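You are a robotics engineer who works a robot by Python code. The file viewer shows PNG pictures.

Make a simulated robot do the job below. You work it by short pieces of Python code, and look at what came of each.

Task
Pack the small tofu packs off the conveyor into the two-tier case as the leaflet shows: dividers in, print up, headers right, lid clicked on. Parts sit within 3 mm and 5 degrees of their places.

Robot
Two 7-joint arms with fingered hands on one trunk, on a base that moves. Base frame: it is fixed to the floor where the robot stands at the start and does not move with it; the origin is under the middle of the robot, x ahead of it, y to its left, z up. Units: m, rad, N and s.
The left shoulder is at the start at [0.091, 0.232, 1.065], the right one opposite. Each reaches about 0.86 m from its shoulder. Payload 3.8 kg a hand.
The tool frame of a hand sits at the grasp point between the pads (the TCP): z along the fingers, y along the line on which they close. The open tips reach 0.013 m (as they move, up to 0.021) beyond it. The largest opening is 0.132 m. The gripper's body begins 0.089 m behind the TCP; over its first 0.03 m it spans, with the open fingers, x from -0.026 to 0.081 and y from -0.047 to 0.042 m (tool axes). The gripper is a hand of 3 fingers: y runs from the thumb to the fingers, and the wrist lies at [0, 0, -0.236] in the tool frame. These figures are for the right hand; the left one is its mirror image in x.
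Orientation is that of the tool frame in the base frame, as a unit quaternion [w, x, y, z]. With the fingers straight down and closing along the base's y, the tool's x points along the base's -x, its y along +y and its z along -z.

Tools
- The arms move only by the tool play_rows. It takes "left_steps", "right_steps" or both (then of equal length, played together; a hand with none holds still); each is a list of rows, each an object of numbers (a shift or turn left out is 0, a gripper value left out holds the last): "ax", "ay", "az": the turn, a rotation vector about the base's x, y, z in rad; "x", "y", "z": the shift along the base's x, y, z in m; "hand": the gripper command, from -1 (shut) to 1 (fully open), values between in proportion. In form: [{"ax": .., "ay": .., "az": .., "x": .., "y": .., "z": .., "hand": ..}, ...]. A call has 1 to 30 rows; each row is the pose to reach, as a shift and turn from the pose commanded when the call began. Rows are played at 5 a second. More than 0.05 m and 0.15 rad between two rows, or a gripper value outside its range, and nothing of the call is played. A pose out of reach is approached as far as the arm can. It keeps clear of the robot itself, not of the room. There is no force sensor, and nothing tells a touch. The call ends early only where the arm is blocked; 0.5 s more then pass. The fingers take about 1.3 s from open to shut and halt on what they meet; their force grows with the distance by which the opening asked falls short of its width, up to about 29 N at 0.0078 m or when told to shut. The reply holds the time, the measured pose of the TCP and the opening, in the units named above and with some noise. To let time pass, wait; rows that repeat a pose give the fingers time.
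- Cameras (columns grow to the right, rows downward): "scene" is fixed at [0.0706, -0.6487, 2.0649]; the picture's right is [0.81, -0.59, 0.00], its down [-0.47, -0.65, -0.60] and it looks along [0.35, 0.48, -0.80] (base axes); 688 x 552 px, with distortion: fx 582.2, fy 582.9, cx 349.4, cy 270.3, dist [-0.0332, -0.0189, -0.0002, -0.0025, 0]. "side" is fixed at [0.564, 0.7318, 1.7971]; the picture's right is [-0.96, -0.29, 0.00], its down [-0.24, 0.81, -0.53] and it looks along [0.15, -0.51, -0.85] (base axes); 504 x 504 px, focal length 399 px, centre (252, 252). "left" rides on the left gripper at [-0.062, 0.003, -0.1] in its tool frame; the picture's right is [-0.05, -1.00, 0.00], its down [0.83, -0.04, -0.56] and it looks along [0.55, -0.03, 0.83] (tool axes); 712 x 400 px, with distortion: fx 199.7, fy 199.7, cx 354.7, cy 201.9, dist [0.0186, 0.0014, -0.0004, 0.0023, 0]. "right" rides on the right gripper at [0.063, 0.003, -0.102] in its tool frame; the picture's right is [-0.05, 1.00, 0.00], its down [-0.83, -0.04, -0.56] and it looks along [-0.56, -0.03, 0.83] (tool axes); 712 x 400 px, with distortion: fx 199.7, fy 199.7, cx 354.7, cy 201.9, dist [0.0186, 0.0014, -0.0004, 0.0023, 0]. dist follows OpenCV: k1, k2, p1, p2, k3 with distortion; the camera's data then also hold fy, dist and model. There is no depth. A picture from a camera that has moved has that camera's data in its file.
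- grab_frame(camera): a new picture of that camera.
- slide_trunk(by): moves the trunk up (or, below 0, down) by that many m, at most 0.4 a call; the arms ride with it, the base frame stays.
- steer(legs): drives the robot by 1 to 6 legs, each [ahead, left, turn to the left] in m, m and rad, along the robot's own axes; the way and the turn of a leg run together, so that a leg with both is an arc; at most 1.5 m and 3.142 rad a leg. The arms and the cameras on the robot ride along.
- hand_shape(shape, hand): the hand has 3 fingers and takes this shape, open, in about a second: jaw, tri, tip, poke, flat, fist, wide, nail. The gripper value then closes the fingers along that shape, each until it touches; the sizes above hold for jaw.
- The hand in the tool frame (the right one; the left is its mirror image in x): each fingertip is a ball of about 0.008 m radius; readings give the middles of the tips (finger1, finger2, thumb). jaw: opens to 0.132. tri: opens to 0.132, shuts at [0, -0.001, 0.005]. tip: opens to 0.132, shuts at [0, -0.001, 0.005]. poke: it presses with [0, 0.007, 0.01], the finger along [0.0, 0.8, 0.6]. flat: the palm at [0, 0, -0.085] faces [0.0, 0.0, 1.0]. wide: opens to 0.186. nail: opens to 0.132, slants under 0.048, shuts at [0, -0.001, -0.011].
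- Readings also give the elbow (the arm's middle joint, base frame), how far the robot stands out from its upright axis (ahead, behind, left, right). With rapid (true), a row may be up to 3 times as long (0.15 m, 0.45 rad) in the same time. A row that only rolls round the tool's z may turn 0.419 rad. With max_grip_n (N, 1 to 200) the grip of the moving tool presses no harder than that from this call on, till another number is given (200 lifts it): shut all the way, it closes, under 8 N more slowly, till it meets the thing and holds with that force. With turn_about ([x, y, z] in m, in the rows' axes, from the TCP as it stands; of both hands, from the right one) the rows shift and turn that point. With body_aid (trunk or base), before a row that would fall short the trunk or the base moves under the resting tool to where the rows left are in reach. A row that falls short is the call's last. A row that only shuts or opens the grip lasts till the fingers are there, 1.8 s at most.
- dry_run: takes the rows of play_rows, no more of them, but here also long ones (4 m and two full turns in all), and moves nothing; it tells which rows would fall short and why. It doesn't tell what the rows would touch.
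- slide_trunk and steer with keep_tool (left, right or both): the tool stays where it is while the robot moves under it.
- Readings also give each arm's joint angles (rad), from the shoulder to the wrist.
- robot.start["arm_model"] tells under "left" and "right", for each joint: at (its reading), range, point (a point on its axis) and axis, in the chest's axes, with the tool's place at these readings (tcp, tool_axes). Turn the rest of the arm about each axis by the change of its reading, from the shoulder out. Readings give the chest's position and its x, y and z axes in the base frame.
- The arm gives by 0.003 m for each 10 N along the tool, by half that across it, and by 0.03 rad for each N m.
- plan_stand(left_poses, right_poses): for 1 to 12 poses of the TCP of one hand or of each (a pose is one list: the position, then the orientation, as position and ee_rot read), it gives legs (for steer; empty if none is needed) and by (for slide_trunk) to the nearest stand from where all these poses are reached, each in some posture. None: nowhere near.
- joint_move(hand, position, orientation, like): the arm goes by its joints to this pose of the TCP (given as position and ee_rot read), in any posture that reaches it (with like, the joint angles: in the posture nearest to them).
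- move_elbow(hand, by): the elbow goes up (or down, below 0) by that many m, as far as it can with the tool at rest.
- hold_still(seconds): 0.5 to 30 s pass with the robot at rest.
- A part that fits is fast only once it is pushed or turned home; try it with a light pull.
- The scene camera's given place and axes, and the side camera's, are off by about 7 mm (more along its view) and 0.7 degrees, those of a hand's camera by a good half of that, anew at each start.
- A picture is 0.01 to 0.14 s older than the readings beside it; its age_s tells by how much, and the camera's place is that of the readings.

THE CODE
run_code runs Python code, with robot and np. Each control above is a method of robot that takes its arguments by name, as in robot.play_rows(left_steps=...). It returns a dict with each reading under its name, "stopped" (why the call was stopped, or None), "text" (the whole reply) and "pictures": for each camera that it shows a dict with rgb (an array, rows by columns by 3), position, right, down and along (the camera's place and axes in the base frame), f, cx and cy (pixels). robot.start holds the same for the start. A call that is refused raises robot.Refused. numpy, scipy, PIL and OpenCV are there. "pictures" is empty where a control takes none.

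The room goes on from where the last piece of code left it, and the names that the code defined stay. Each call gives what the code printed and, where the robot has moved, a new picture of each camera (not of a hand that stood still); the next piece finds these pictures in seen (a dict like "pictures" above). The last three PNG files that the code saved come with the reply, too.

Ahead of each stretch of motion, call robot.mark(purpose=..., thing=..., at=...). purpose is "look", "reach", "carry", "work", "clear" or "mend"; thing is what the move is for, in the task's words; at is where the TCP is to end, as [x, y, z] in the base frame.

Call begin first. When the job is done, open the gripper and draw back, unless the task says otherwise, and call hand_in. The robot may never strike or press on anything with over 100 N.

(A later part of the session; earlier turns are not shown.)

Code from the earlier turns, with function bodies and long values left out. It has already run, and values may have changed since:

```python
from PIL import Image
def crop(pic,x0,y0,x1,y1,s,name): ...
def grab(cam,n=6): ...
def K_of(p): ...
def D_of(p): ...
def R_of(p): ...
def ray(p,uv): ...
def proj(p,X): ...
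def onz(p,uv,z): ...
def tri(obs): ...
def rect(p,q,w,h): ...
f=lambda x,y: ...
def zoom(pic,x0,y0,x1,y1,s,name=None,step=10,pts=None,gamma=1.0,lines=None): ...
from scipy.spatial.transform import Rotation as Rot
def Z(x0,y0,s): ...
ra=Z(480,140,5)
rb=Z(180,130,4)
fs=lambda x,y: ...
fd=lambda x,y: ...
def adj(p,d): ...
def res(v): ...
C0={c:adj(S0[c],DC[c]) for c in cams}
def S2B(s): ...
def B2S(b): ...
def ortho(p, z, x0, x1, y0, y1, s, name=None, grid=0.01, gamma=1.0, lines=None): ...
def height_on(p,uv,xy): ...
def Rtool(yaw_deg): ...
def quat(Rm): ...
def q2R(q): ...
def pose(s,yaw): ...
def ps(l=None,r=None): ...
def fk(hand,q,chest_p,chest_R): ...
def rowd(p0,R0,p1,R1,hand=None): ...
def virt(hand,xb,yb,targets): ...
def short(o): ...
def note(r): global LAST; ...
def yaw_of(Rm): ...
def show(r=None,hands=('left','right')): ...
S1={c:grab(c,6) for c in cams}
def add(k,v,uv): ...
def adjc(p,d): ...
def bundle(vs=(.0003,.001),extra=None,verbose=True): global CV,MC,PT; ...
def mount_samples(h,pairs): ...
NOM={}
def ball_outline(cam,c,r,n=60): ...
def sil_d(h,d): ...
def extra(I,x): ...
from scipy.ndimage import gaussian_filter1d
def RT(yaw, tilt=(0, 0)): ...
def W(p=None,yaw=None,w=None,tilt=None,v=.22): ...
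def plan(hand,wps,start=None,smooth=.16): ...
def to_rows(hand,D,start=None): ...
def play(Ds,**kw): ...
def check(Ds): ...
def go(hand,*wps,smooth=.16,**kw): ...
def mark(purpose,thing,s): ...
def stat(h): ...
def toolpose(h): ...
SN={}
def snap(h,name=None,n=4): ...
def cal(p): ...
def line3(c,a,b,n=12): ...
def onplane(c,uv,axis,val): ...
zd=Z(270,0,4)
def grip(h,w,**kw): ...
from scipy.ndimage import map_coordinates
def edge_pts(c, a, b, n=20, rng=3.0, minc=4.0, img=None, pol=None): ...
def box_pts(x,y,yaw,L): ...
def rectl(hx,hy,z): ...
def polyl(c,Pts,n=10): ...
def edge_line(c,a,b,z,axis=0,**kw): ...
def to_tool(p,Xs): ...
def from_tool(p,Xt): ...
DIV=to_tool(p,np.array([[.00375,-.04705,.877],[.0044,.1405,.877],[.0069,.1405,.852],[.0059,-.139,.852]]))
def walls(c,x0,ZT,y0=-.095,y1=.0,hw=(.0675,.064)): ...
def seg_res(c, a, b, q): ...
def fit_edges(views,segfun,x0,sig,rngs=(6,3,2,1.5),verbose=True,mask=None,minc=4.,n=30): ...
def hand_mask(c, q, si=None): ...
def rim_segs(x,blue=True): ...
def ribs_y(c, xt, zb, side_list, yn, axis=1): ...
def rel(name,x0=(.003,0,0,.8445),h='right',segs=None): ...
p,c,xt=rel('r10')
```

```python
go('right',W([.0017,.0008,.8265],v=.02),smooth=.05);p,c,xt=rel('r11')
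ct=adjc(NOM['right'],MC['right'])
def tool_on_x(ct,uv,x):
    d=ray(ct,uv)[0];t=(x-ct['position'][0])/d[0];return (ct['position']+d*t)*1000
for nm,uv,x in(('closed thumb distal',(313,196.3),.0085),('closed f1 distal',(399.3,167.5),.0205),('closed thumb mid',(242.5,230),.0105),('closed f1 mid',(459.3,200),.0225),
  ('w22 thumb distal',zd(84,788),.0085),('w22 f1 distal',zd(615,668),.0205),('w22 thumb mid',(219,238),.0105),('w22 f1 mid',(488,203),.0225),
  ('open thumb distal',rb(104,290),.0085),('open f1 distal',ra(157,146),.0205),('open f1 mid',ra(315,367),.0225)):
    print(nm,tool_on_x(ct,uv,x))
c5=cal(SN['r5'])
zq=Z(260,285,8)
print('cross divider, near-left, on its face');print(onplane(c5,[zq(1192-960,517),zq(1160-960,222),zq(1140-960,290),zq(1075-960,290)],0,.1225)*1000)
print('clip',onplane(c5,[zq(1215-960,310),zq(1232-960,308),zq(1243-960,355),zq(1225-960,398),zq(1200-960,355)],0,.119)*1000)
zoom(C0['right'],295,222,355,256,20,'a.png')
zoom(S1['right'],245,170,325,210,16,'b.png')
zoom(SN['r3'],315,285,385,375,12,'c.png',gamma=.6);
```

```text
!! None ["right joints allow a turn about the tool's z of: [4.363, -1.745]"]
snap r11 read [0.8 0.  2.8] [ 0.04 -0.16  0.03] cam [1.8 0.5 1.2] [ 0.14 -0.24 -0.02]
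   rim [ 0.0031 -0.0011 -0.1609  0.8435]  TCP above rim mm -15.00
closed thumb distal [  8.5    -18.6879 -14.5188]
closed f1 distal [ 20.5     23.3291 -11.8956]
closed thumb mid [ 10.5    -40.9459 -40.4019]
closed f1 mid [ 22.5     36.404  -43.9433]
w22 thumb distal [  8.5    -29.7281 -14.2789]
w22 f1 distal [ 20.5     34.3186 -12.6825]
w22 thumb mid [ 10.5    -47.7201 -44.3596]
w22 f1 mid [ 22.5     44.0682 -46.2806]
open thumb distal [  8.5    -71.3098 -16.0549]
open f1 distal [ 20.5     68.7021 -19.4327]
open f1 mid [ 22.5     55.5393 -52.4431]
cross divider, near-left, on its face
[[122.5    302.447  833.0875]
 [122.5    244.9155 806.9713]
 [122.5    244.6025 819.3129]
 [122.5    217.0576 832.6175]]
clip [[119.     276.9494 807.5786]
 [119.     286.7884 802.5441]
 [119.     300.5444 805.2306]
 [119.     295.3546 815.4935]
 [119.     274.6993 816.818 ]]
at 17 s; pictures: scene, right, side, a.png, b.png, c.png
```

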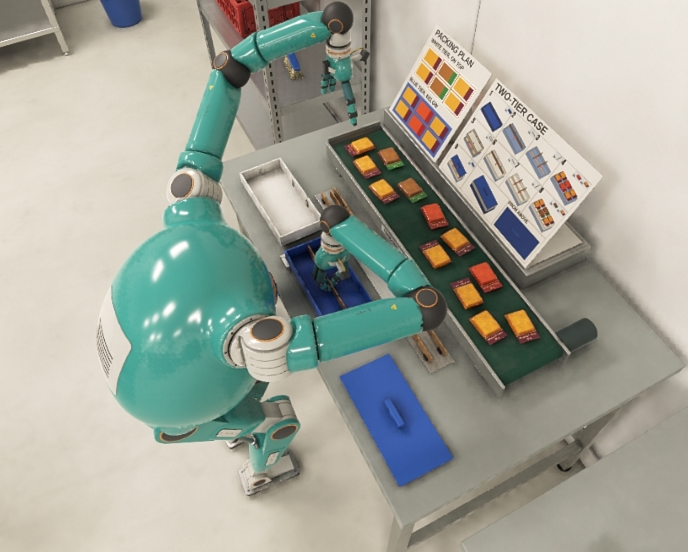

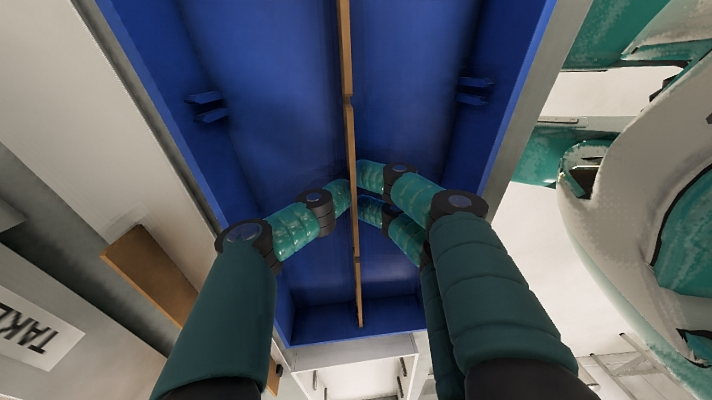

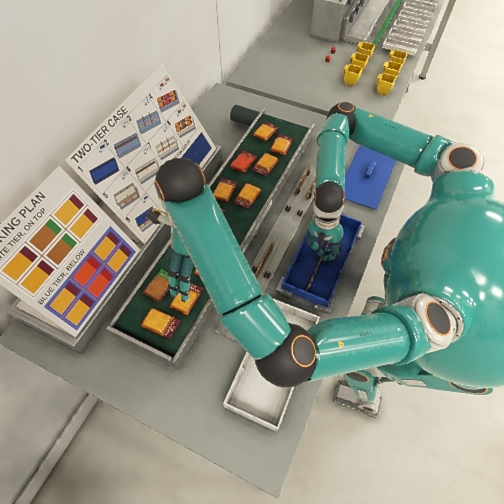

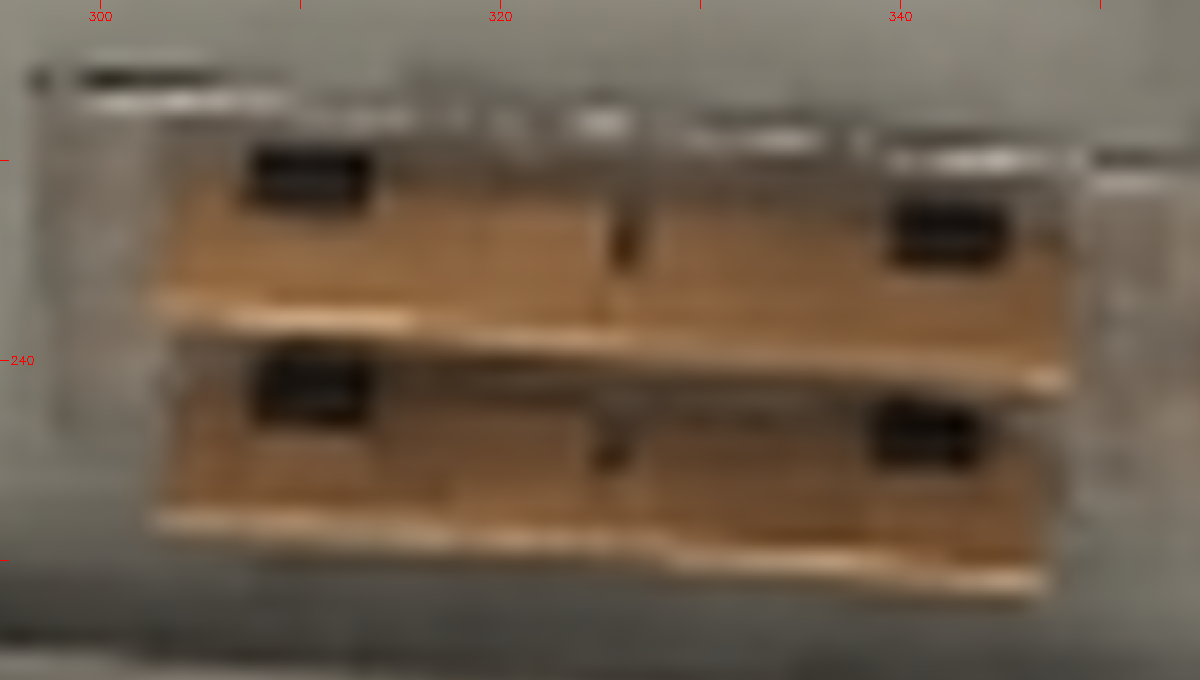

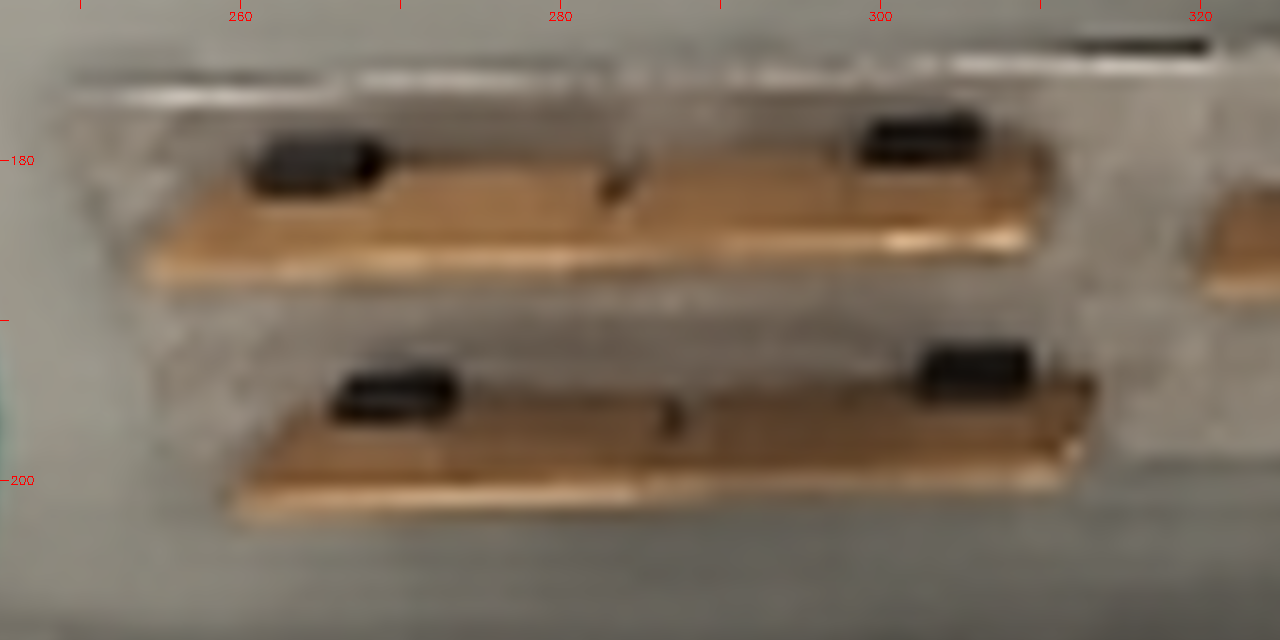

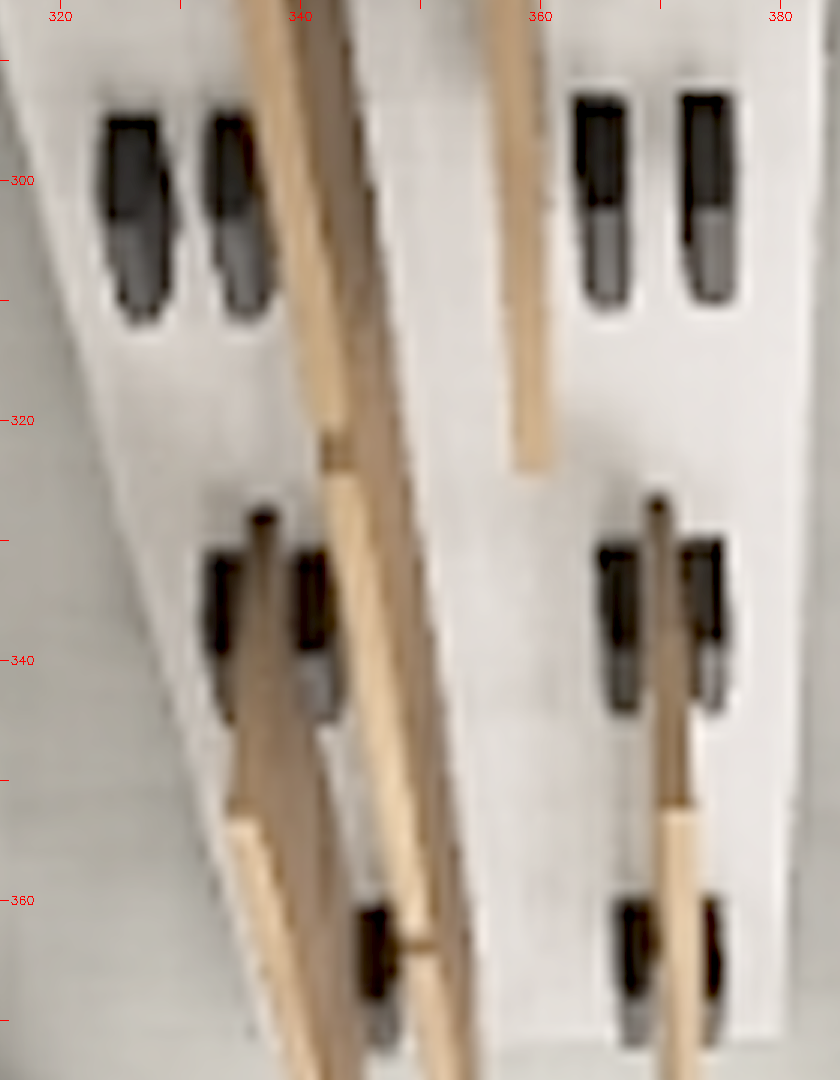

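```python
mark('clear','long divider',[.003,.0008,.87])
go('right',W([.0017,.0008,.829],w=.014,v=.02),smooth=.05)
mark('reach','cross divider',[.1213,-.270,.8295])
go('right',W([.0025,.0008,.885],v=.15),W([.1213,-.270,.885],89.8),W([.1213,-.270,.8295],v=.09));stat('right')
p=snap('right','r12');c=cal(p)
zoom(p,270,0,450,330,4,'a.png');
```

```text
!! None ["right joints allow a turn about the tool's z of: [4.363, -1.745]"]
!! None ["right joints allow a turn about the tool's z of: [5.061, -0.698]"]
t 21.7 right cmd [ 0.1213 -0.27    0.8295 89.8     0.      5.7     0.014 ] err mm [ 3.2  0.3 -1.3] deg [-0.2   0.06 -0.05] w 0.0138 
  tips [[0.0117, 0.0148, 0.0049], [-0.0114, 0.0146, 0.0047], [-0.0001, -0.0167, 0.0041]] q [1.689, 1.452, -1.1, 2.011, 1.724, -1.592, -2.168] chest z 1.0485
snap r12 read [ 3.2  0.3 -1.3] [-0.2   0.06 -0.05] cam [2.3 0.9 0.2] [-0.15  0.25 -0.05]
at 22 s; pictures: scene, right, side, a.png
```

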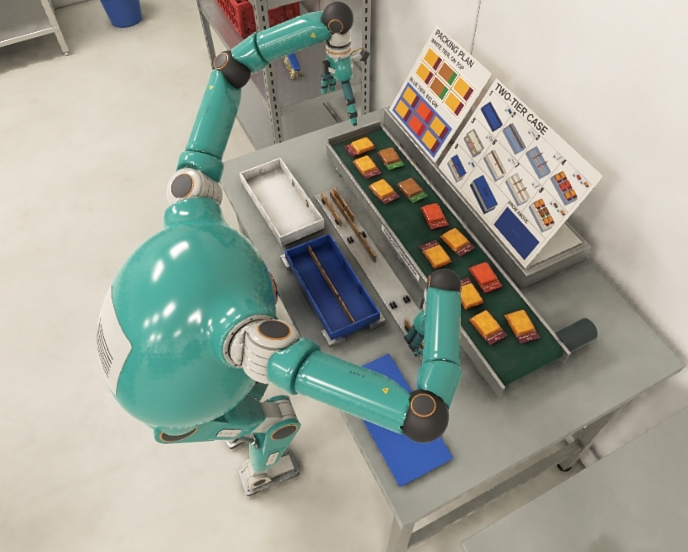

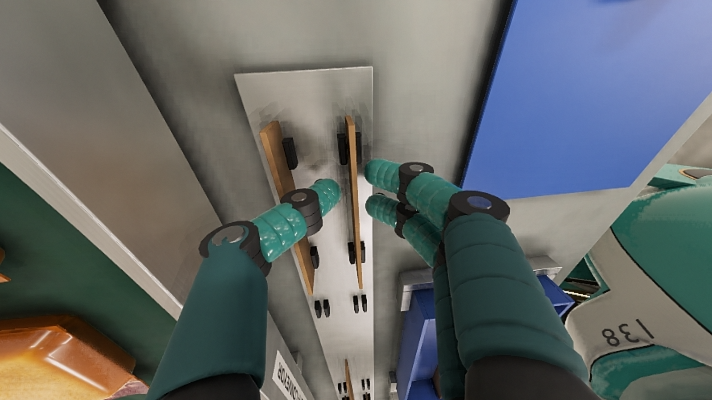

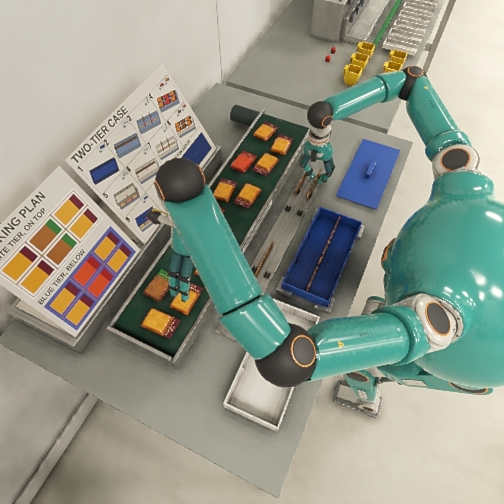

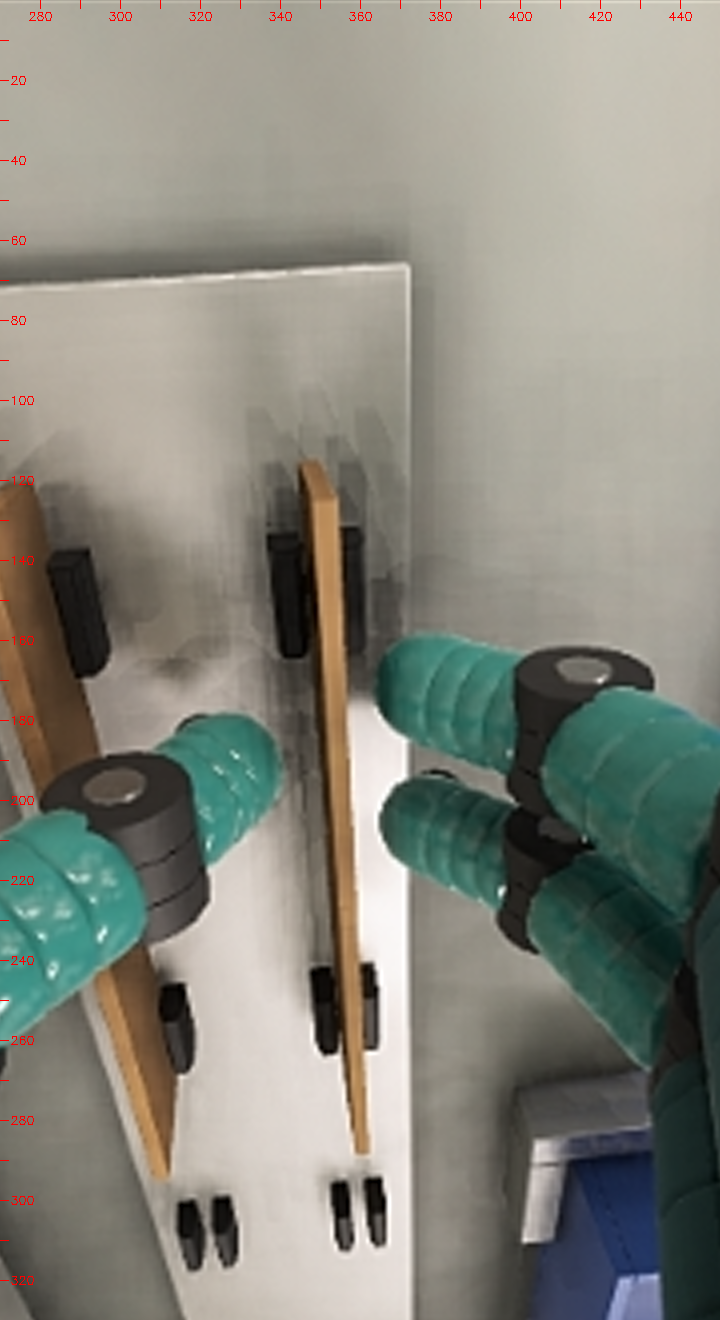

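```python
for z in(.829,.831,.833):print(z,onplane(c,[zd(326,497),zd(362,1153),zd(163,1179)],2,z).ravel()*1000)
print(onplane(c,[zd(310,461),zd(408,263)],2,.8055)*1000,B2S(p['tool'][0]))
go('right',W([.1204,-.270,.8295],w=.008,v=.02),smooth=.02)
grip('right',0.0);stat('right')
mark('carry','cross divider',[-.024,.048,.833])
go('right',W([.1204,-.270,.885],v=.1),W([-.0245,.0482,.885],0,tilt=(5.7,0)),W([-.0245,.0482,.874],v=.06));stat('right')
p,c,xt=rel('r13')
zoom(p,230,60,480,330,5,'a.png',gamma=.6);
```

```text
0.829 [ 121.936  -307.562   829.      122.7491 -179.1956  829.      163.375  -179.0083  829.    ]
0.831 [ 122.0883 -307.9862  831.      122.8849 -182.2246  831.      162.6865 -182.0411  831.    ]
0.833 [ 122.2406 -308.4104  833.      123.0207 -185.2536  833.      161.9979 -185.0738  833.    ]
[[ 122.1196 -307.5779  805.5   ]
 [ 107.9879 -329.7622  805.5   ]] [ 0.124  -0.2694  0.8289]
!! None ["right joints allow a turn about the tool's z of: [5.061, -0.698]"]
!! None ["right joints allow a turn about the tool's z of: [5.061, -0.698]"]
t 23.6 right cmd [ 0.1204 -0.27    0.8295 89.8     0.      5.7     0.    ] err mm [ 0.7  0.1 -0.1] deg [-0.2   0.06 -0.05] w 0.0001 
  tips [[0.0125, 0.0063, 0.0042], [-0.0121, 0.0055, 0.0053], [0.0004, -0.0086, 0.0045]] q [1.688, 1.457, -1.1, 2.016, 1.724, -1.592, -2.166] chest z 1.0485
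!! None ["right joints allow a turn about the tool's z of: [2.793, -3.491]"]
t 27.5 right cmd [-0.0245  0.0482  0.874   0.      5.7     0.      0.    ] err mm [0.4 0.9 0.7] deg [-0.07 -0.01 -0.07] w 0.0001 
  tips [[0.0125, 0.0063, 0.0042], [-0.0121, 0.0055, 0.0053], [0.0001, -0.0067, 0.0044]] q [2.168, 0.627, -1.244, 2.194, 1.702, -1.477, 0.482] chest z 1.0488
snap r13 read [0.4 0.9 0.7] [-0.07 -0.01 -0.07] cam [2.1 1.6 0.7] [-0.07  0.1  -0.07]
   rim [ 0.004   0.0004 -0.2059  0.8439]  TCP above rim mm 30.79
at 28 s; pictures: scene, right, side, a.png
```

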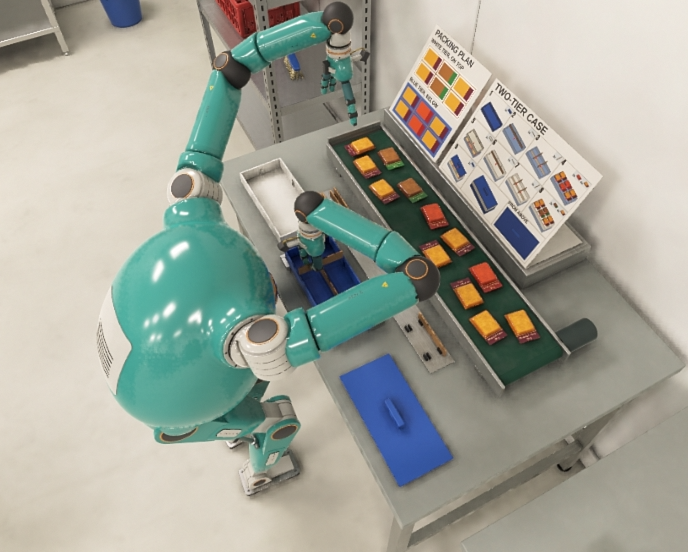

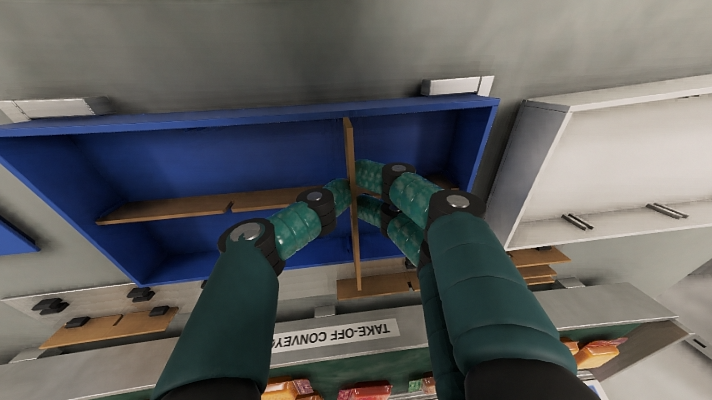

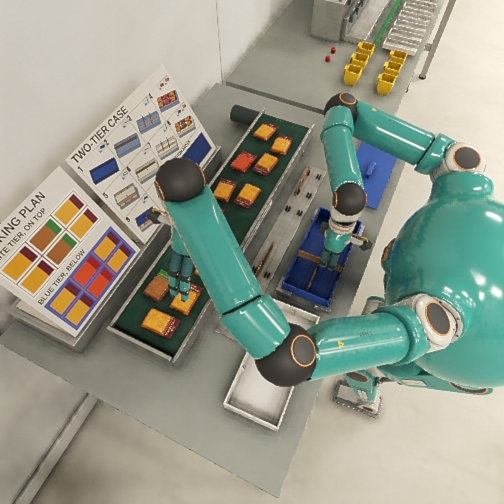

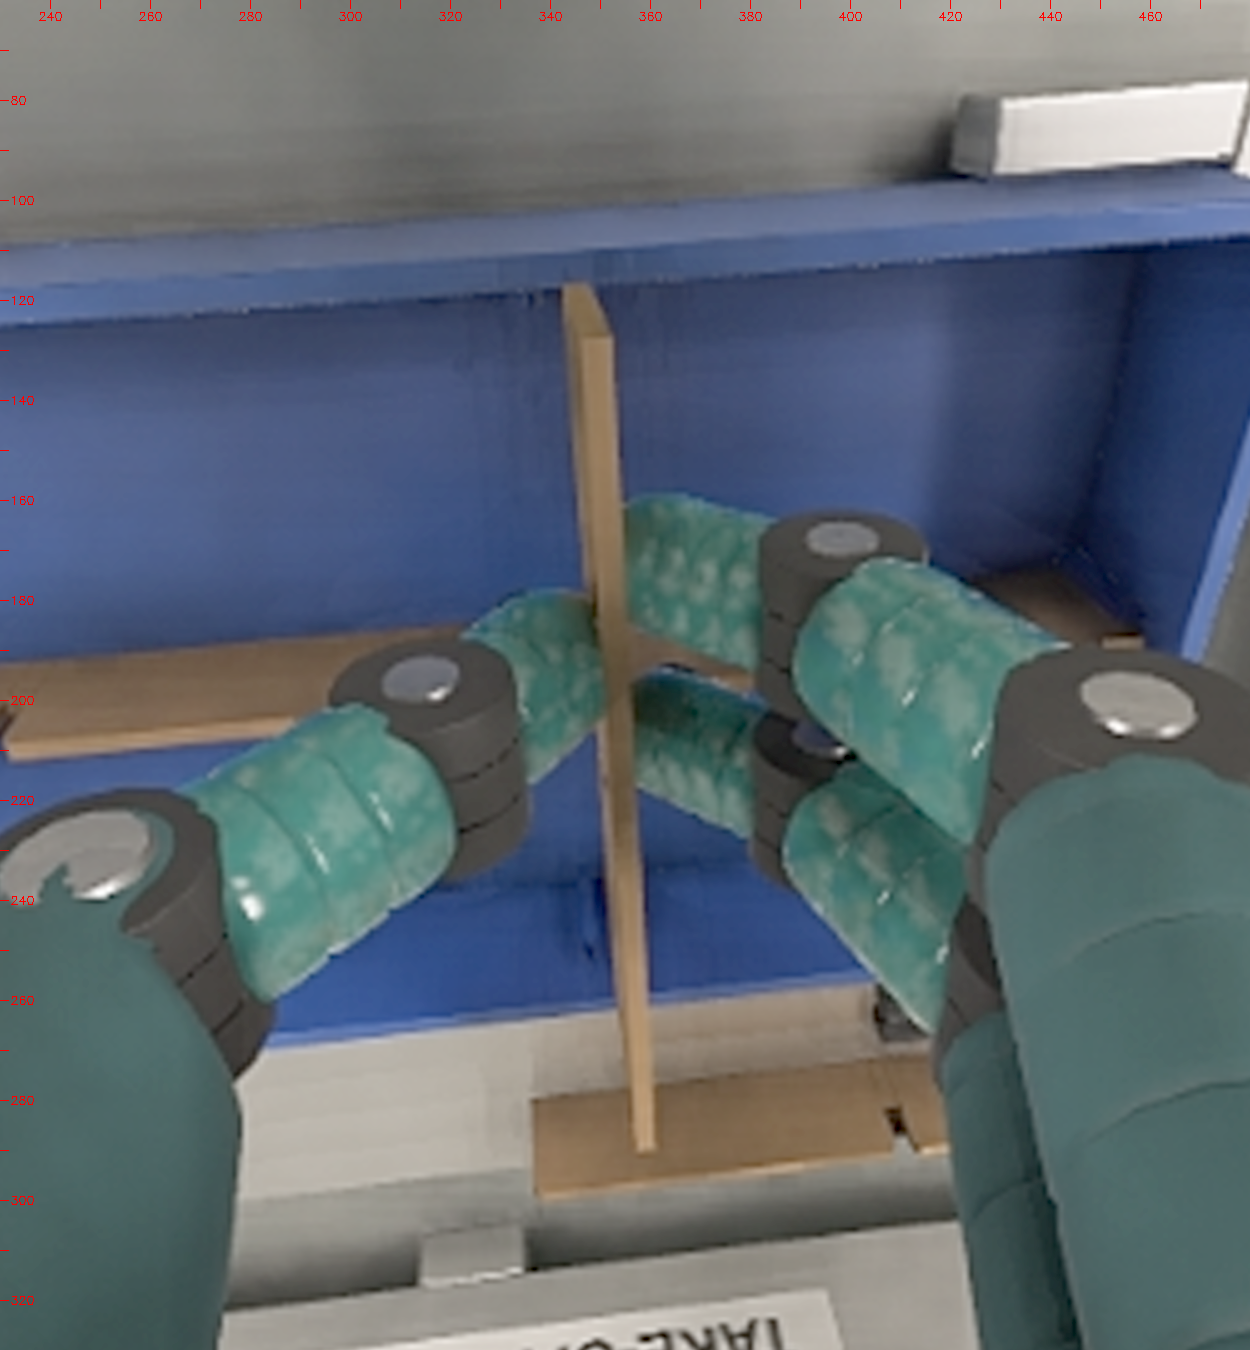

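```python
zq=Z(230,60,5)
def rim_segs2(x,blue=True):
    S=rim_segs(x,blue);return [S[0],S[1],S[3],S[4],S[5],S[6],S[7]]
xt=fit_edges([c],rim_segs2,xt,[.003,.003,.5,.003],rngs=(2.5,1.5),mask=hand_mask);print(xt,B2S(p['tool'][0]))
tz=B2S(p['tool'][0])[2]
for dz in(.002,.003,.004):
    A=onplane(c,[zq(597,337),zq(646,1150)],2,tz+dz);B=onplane(c,[zq(576,283)],2,tz+dz-.0255);print(dz,A.ravel()*1000,B*1000,(A[1,0]-A[0,0])*1000)
L=sum([polyl(c,[a,b],40) for a,b,_ in rim_segs(xt)],[])
ld=box_pts(xt[0],xt[1],xt[2],[[-.0015,-.1405,xt[3]-.0085],[-.0015,.1405,xt[3]-.0085],[-.0015,.1405,xt[3]-.034],[-.0015,-.1405,xt[3]-.034],[-.0015,-.1405,xt[3]-.0085]])
L+=polyl(c,ld,30)
for y in(-.0475,.0475):L+=polyl(c,box_pts(xt[0],xt[1],xt[2],[[-.0015,y,xt[3]-.0085],[-.0015,y,xt[3]-.021]]))+polyl(c,box_pts(xt[0],xt[1],xt[2],[[.06,y,xt[3]-.0085],[.06,y,xt[3]-.034]]))
zoom(p,0,80,520,300,2.7,'a.png',gamma=.6,lines=L)
zoom(p,85,170,260,290,8,'b.png',gamma=.55)
print('ribs',ribs_y(c,xt,xt[3]-.034,[xt[0]+.0598],.048,axis=1)*1000)
```

```text
segs [(0, 17, 0.08), (1, 25, 0.04), (2, 15, 0.12), (3, 16, -0.01), (4, 27, -0.09), (5, 29, 0.01), (6, 15, -0.17)]
[ 0.0039  0.0004 -0.228   0.8439] [-0.0233  0.0494  0.8747]
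0.002 [-60.5535  50.2186 876.6933  66.4882  49.7448 876.6933] [[-60.7693  49.7902 851.1933]] 127.04167846588088
0.003 [-60.7816  50.1566 877.6933  64.9436  49.6877 877.6933] [[-60.948   49.7447 852.1933]] 125.72519494891671
0.004 [-61.0097  50.0946 878.6933  63.399   49.6306 878.6933] [[-61.1266  49.6992 853.1933]] 124.40871143195257
ribs [46.9]
at 28 s; pictures: a.png, b.png
```

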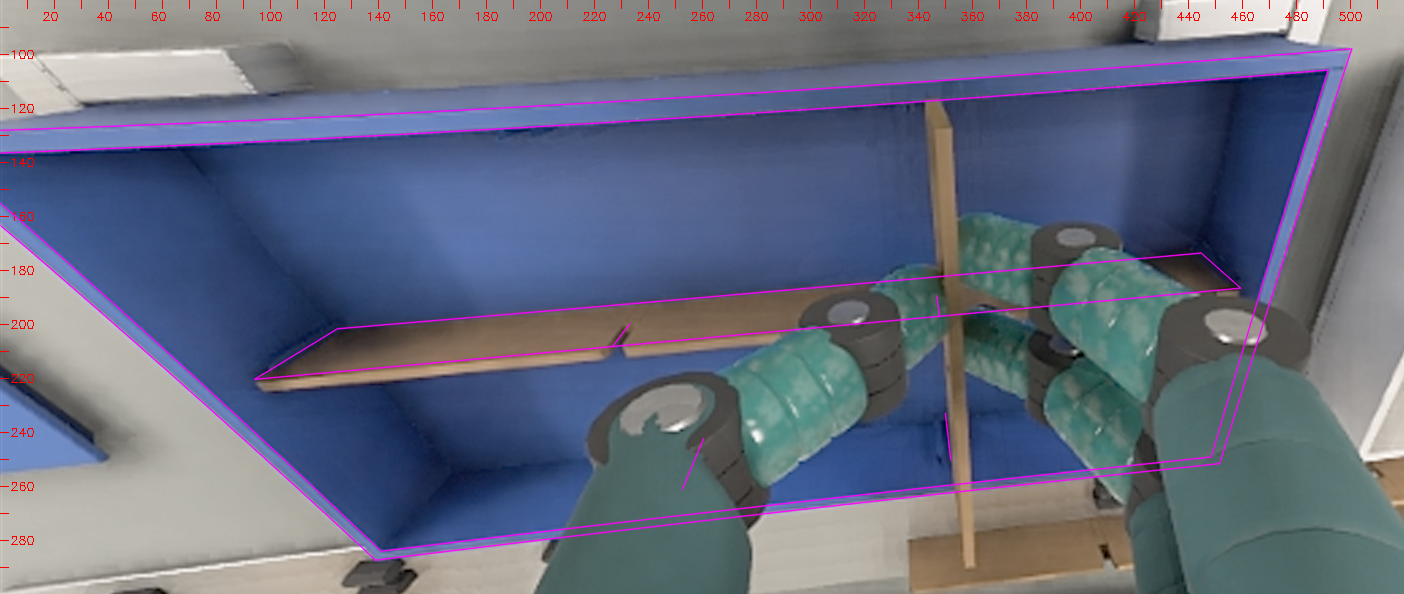

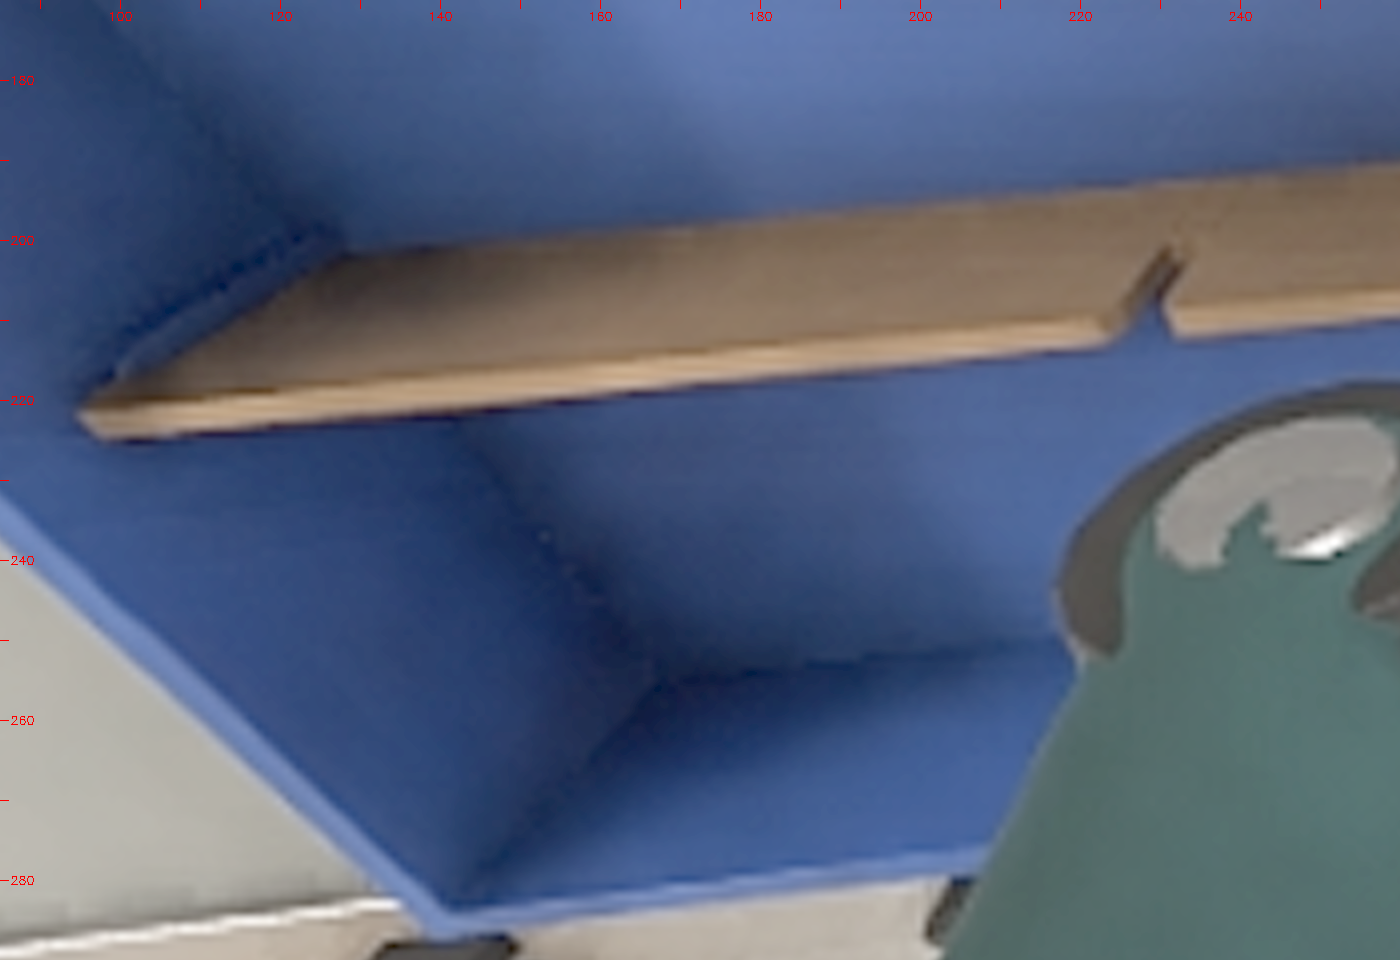

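```python
def cross_fit(p,c,xt,ysign,uvs,dz=.003):
    tz=B2S(p['tool'][0])[2]
    A=onplane(c,[uvs[0],uvs[2]],2,tz+dz);B=onplane(c,[uvs[1]],2,tz+dz-.0255)
    return to_tool(p,np.vstack([A[0],B[0],A[1]]))
def cross_err(p,xt,CD,ysign):
    X=from_tool(p,CD)-[xt[0],xt[1],xt[3]];X=X@Rot.from_euler('z',xt[2],degrees=True).as_matrix()
    X[:,1]-=ysign*.0475;X[:,0]-=np.array([-1,-1,1])*.0628
    print('   offsets mm (near top, near bottom, far top):',np.round(X*1000,2).tolist());return X
CD=cross_fit(p,c,xt,1,[zq(597,337),zq(576,283),zq(646,1150)]);cross_err(p,xt,CD,1)
go('right',W([-.0224,.0461,.8675],tilt=(6.3,0),v=.03),smooth=.1)
p,c,xt=rel('r14',xt,segs=rim_segs2);cross_err(p,xt,CD,1)
zoom(p,320,95,390,300,6,'a.png',gamma=.6);
```

```text
offsets mm (near top, near bottom, far top): [[-2.12, 1.97, 33.79], [-2.28, 1.56, 8.29], [-1.99, 2.01, 33.79]]
!! None ["right joints allow a turn about the tool's z of: [2.793, -3.491]"]
snap r14 read [1.2 2.  0.4] [-0.08 -0.08 -0.08] cam [ 3.   1.6 -0.7] [-0.14 -0.1   0.03]
   rim [ 0.004   0.0014 -0.2753  0.8432]  TCP above rim mm 24.14
   offsets mm (near top, near bottom, far top): [[0.72, -0.63, 27.05], [0.61, -0.79, 1.55], [0.84, -0.39, 27.35]]
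at 28 s; pictures: scene, right, side, a.png
```

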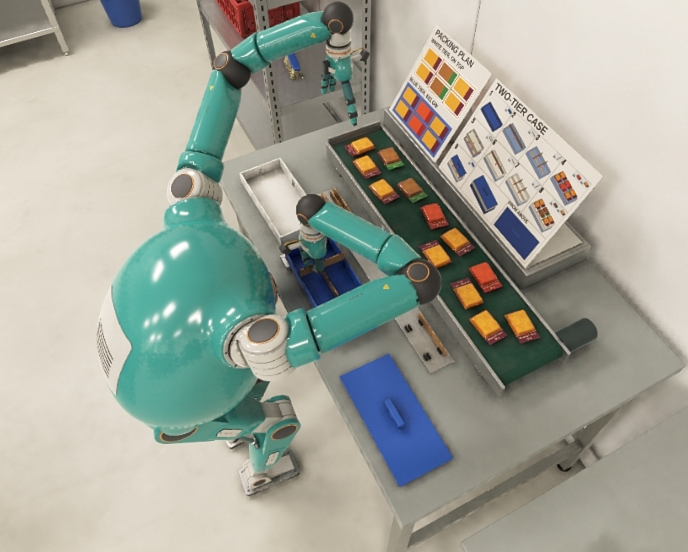

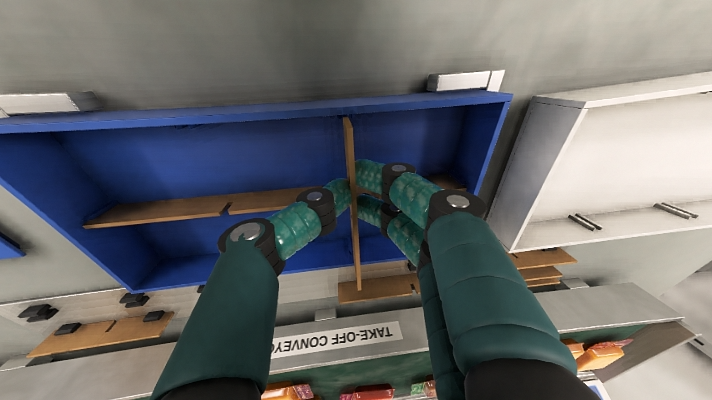

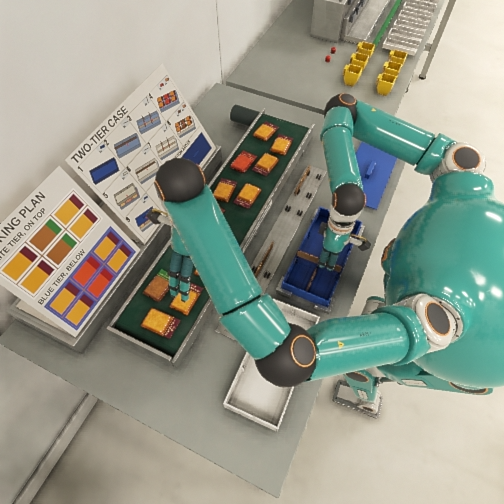

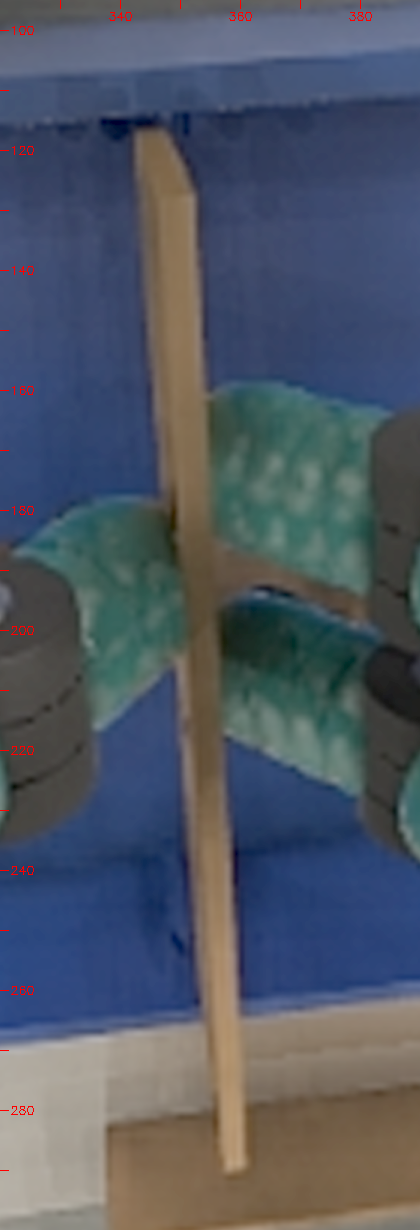

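```python
go('right',W([-.0229,.0466,.8672],v=.005),W([-.0229,.0466,.860],v=.02),smooth=.08)
p,c,xt=rel('r15',xt,segs=rim_segs2);cross_err(p,xt,CD,1)
Image.fromarray(np.hstack([zoom(SN[k],320,95,390,300,6,gamma=.6) for k in('r14','r15')])).save('a.png')
```

```text
!! None ["right joints allow a turn about the tool's z of: [2.443, -3.491]"]
snap r15 read [0.9 0.7 0.2] [-0.19 -0.1   0.03] cam [1.9 0.8 0.7] [-0.16 -0.17 -0.01]
   rim [ 0.0036  0.0008 -0.2152  0.8437]  TCP above rim mm 16.77
   offsets mm (near top, near bottom, far top): [[-0.06, -0.61, 19.66], [-0.14, -0.8, -5.84], [0.07, -0.43, 20.05]]
at 30 s; pictures: scene, right, side, a.png
```

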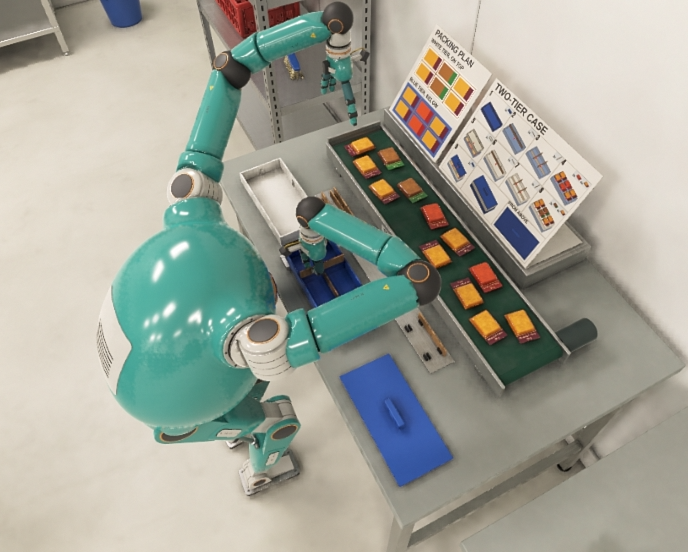

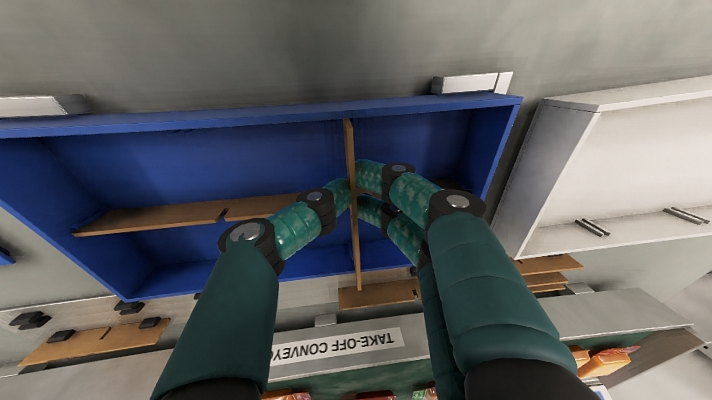

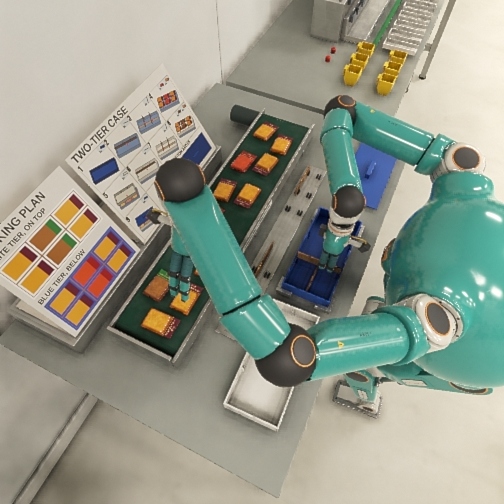

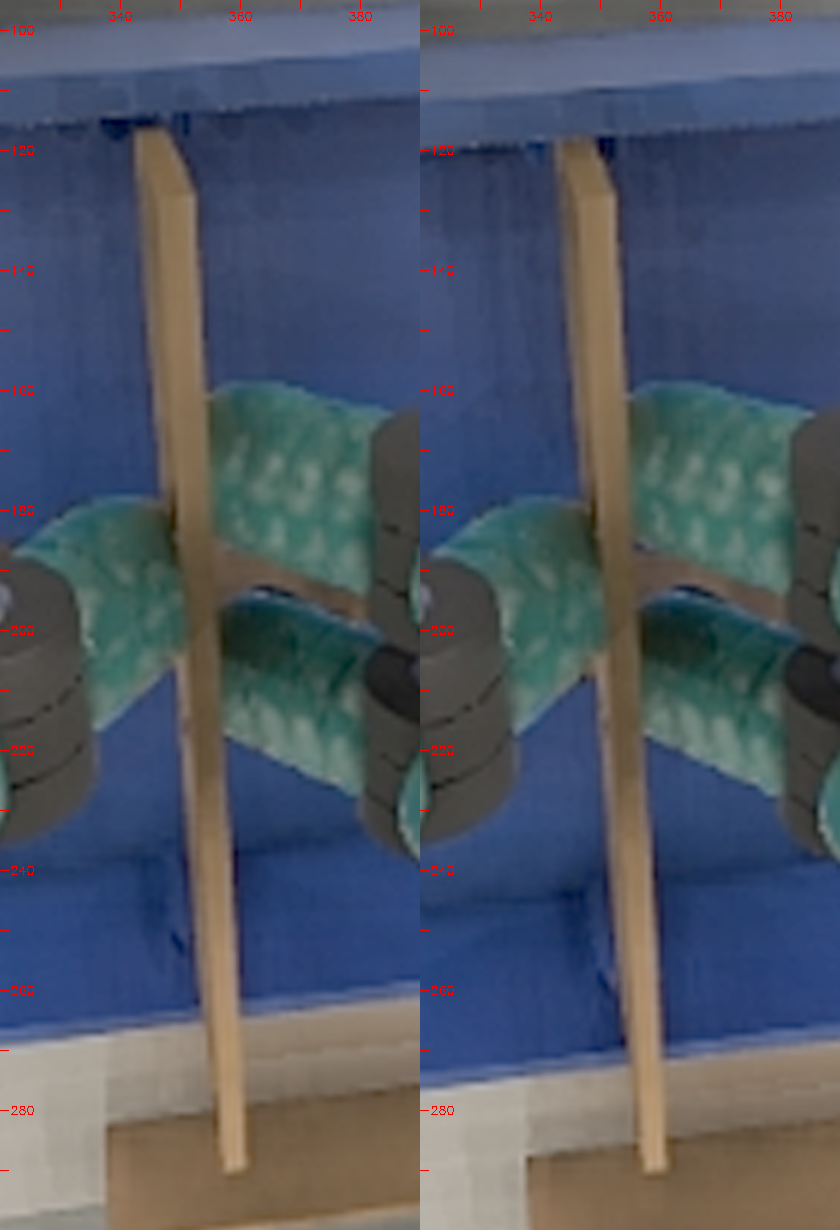

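```python
go('right',W([-.0228,.0471,.856],v=.02),W([-.0228,.0471,.8295],v=.025),smooth=.08)
p,c,xt=rel('r16',xt,segs=rim_segs2);cross_err(p,xt,CD,1)
Image.fromarray(np.hstack([zoom(SN[k],320,95,390,310,6,gamma=.6) for k in('r15','r16')])).save('a.png')
```

```text
!! None ["right joints allow a turn about the tool's z of: [2.443, -3.491]"]
snap r16 read [1.8 0.1 3.3] [-0.07 -0.2   0.02] cam [2.8 0.5 3.6] [-0.07 -0.28  0.  ]
   rim [ 0.0037  0.0006 -0.2156  0.8441]  TCP above rim mm -11.12
   offsets mm (near top, near bottom, far top): [[0.94, -0.3, -8.3], [0.9, -0.45, -33.8], [1.07, -0.11, -7.68]]
at 31 s; pictures: scene, right, side, a.png
```

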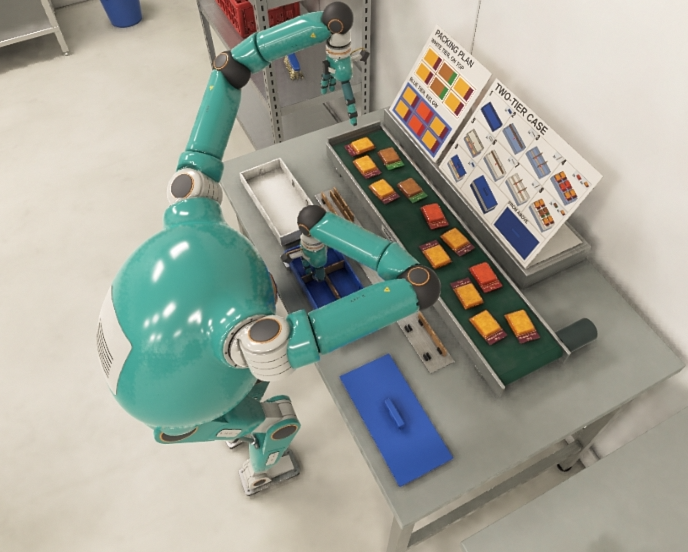

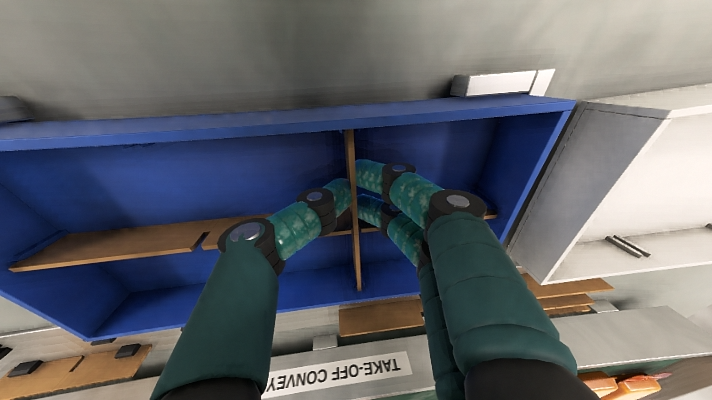

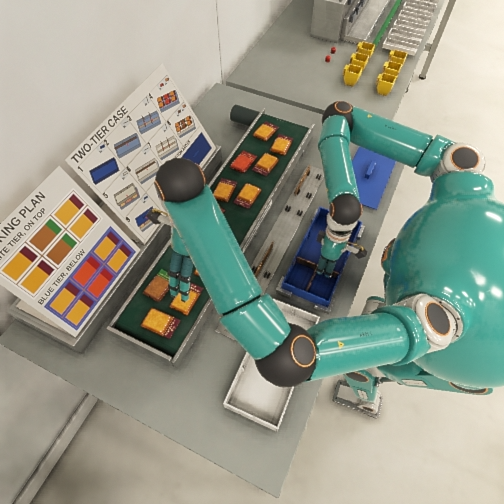

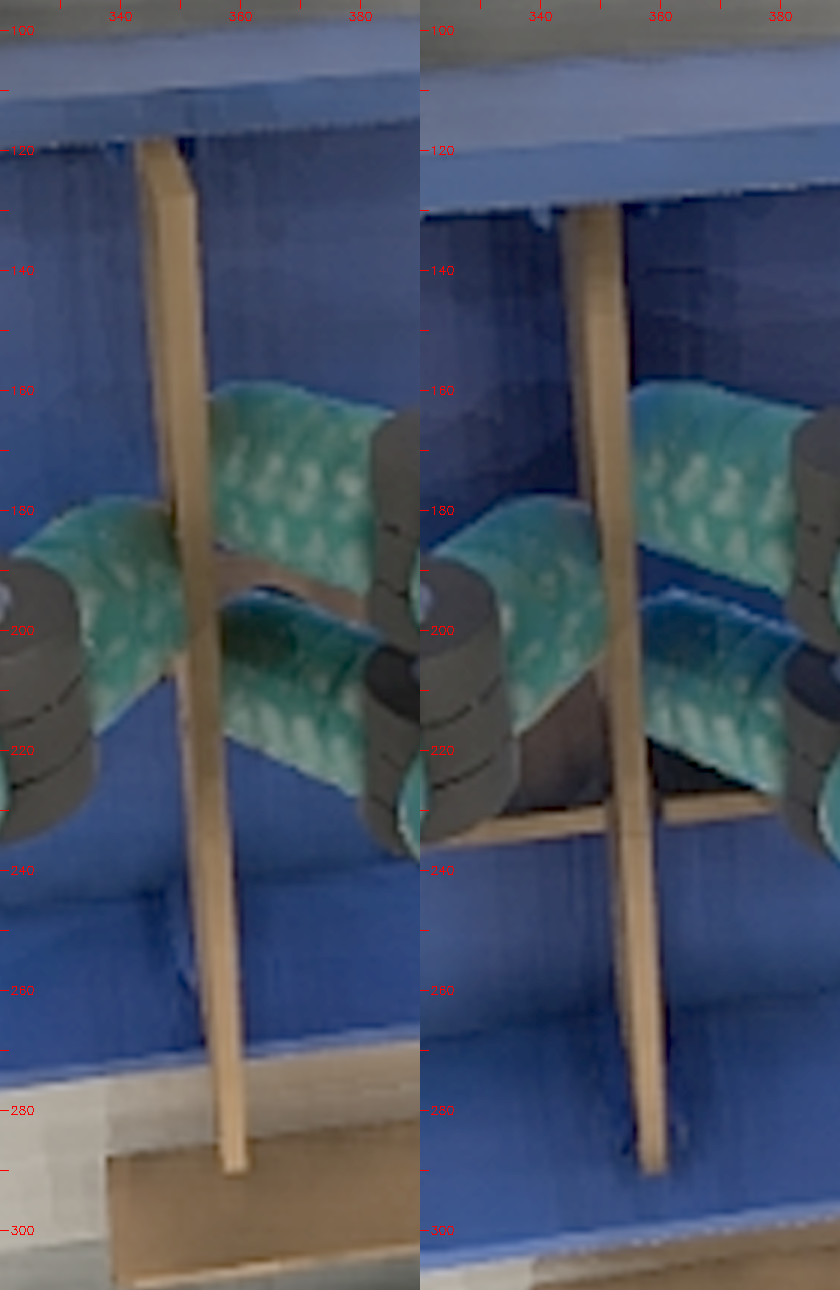

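```python
mark('clear','cross divider',[-.0228,.0471,.885])
go('right',W([-.0230,.0471,.8325],w=.012,v=.02),smooth=.05)
mark('reach','cross divider',[.1603,-.219,.8295])
go('right',W([-.0228,.0471,.885],v=.15),W([.1603,-.219,.895],-90.2,tilt=(0,-8)),W([.1603,-.219,.848],v=.1));stat('right')
p=snap('right','r17');c=cal(p)
zoom(p,200,0,600,330,3.3,'a.png');
```

```text
!! None ["right joints allow a turn about the tool's z of: [2.443, -3.491]"]
!! None ["right joints allow a turn about the tool's z of: [1.745, -4.014]"]
t 36.1 right cmd [  0.1603  -0.219    0.848  -90.2      0.      -8.       0.012 ] err mm [ 1.5 -0.7  0.1] deg [ 0.04  0.11 -0.07] w 0.0123 
  tips [[0.0121, 0.0135, 0.0057], [-0.012, 0.0135, 0.005], [-0.0003, -0.0155, 0.0035]] q [1.925, 1.396, -1.309, 2.086, 1.576, -1.428, 1.15] chest z 1.0498
snap r17 read [ 1.5 -0.7  0.1] [ 0.04  0.11 -0.07] cam [ 2.9  0.1 -0.2] [-0.04  0.16 -0.03]
at 36 s; pictures: scene, right, side, a.png
```

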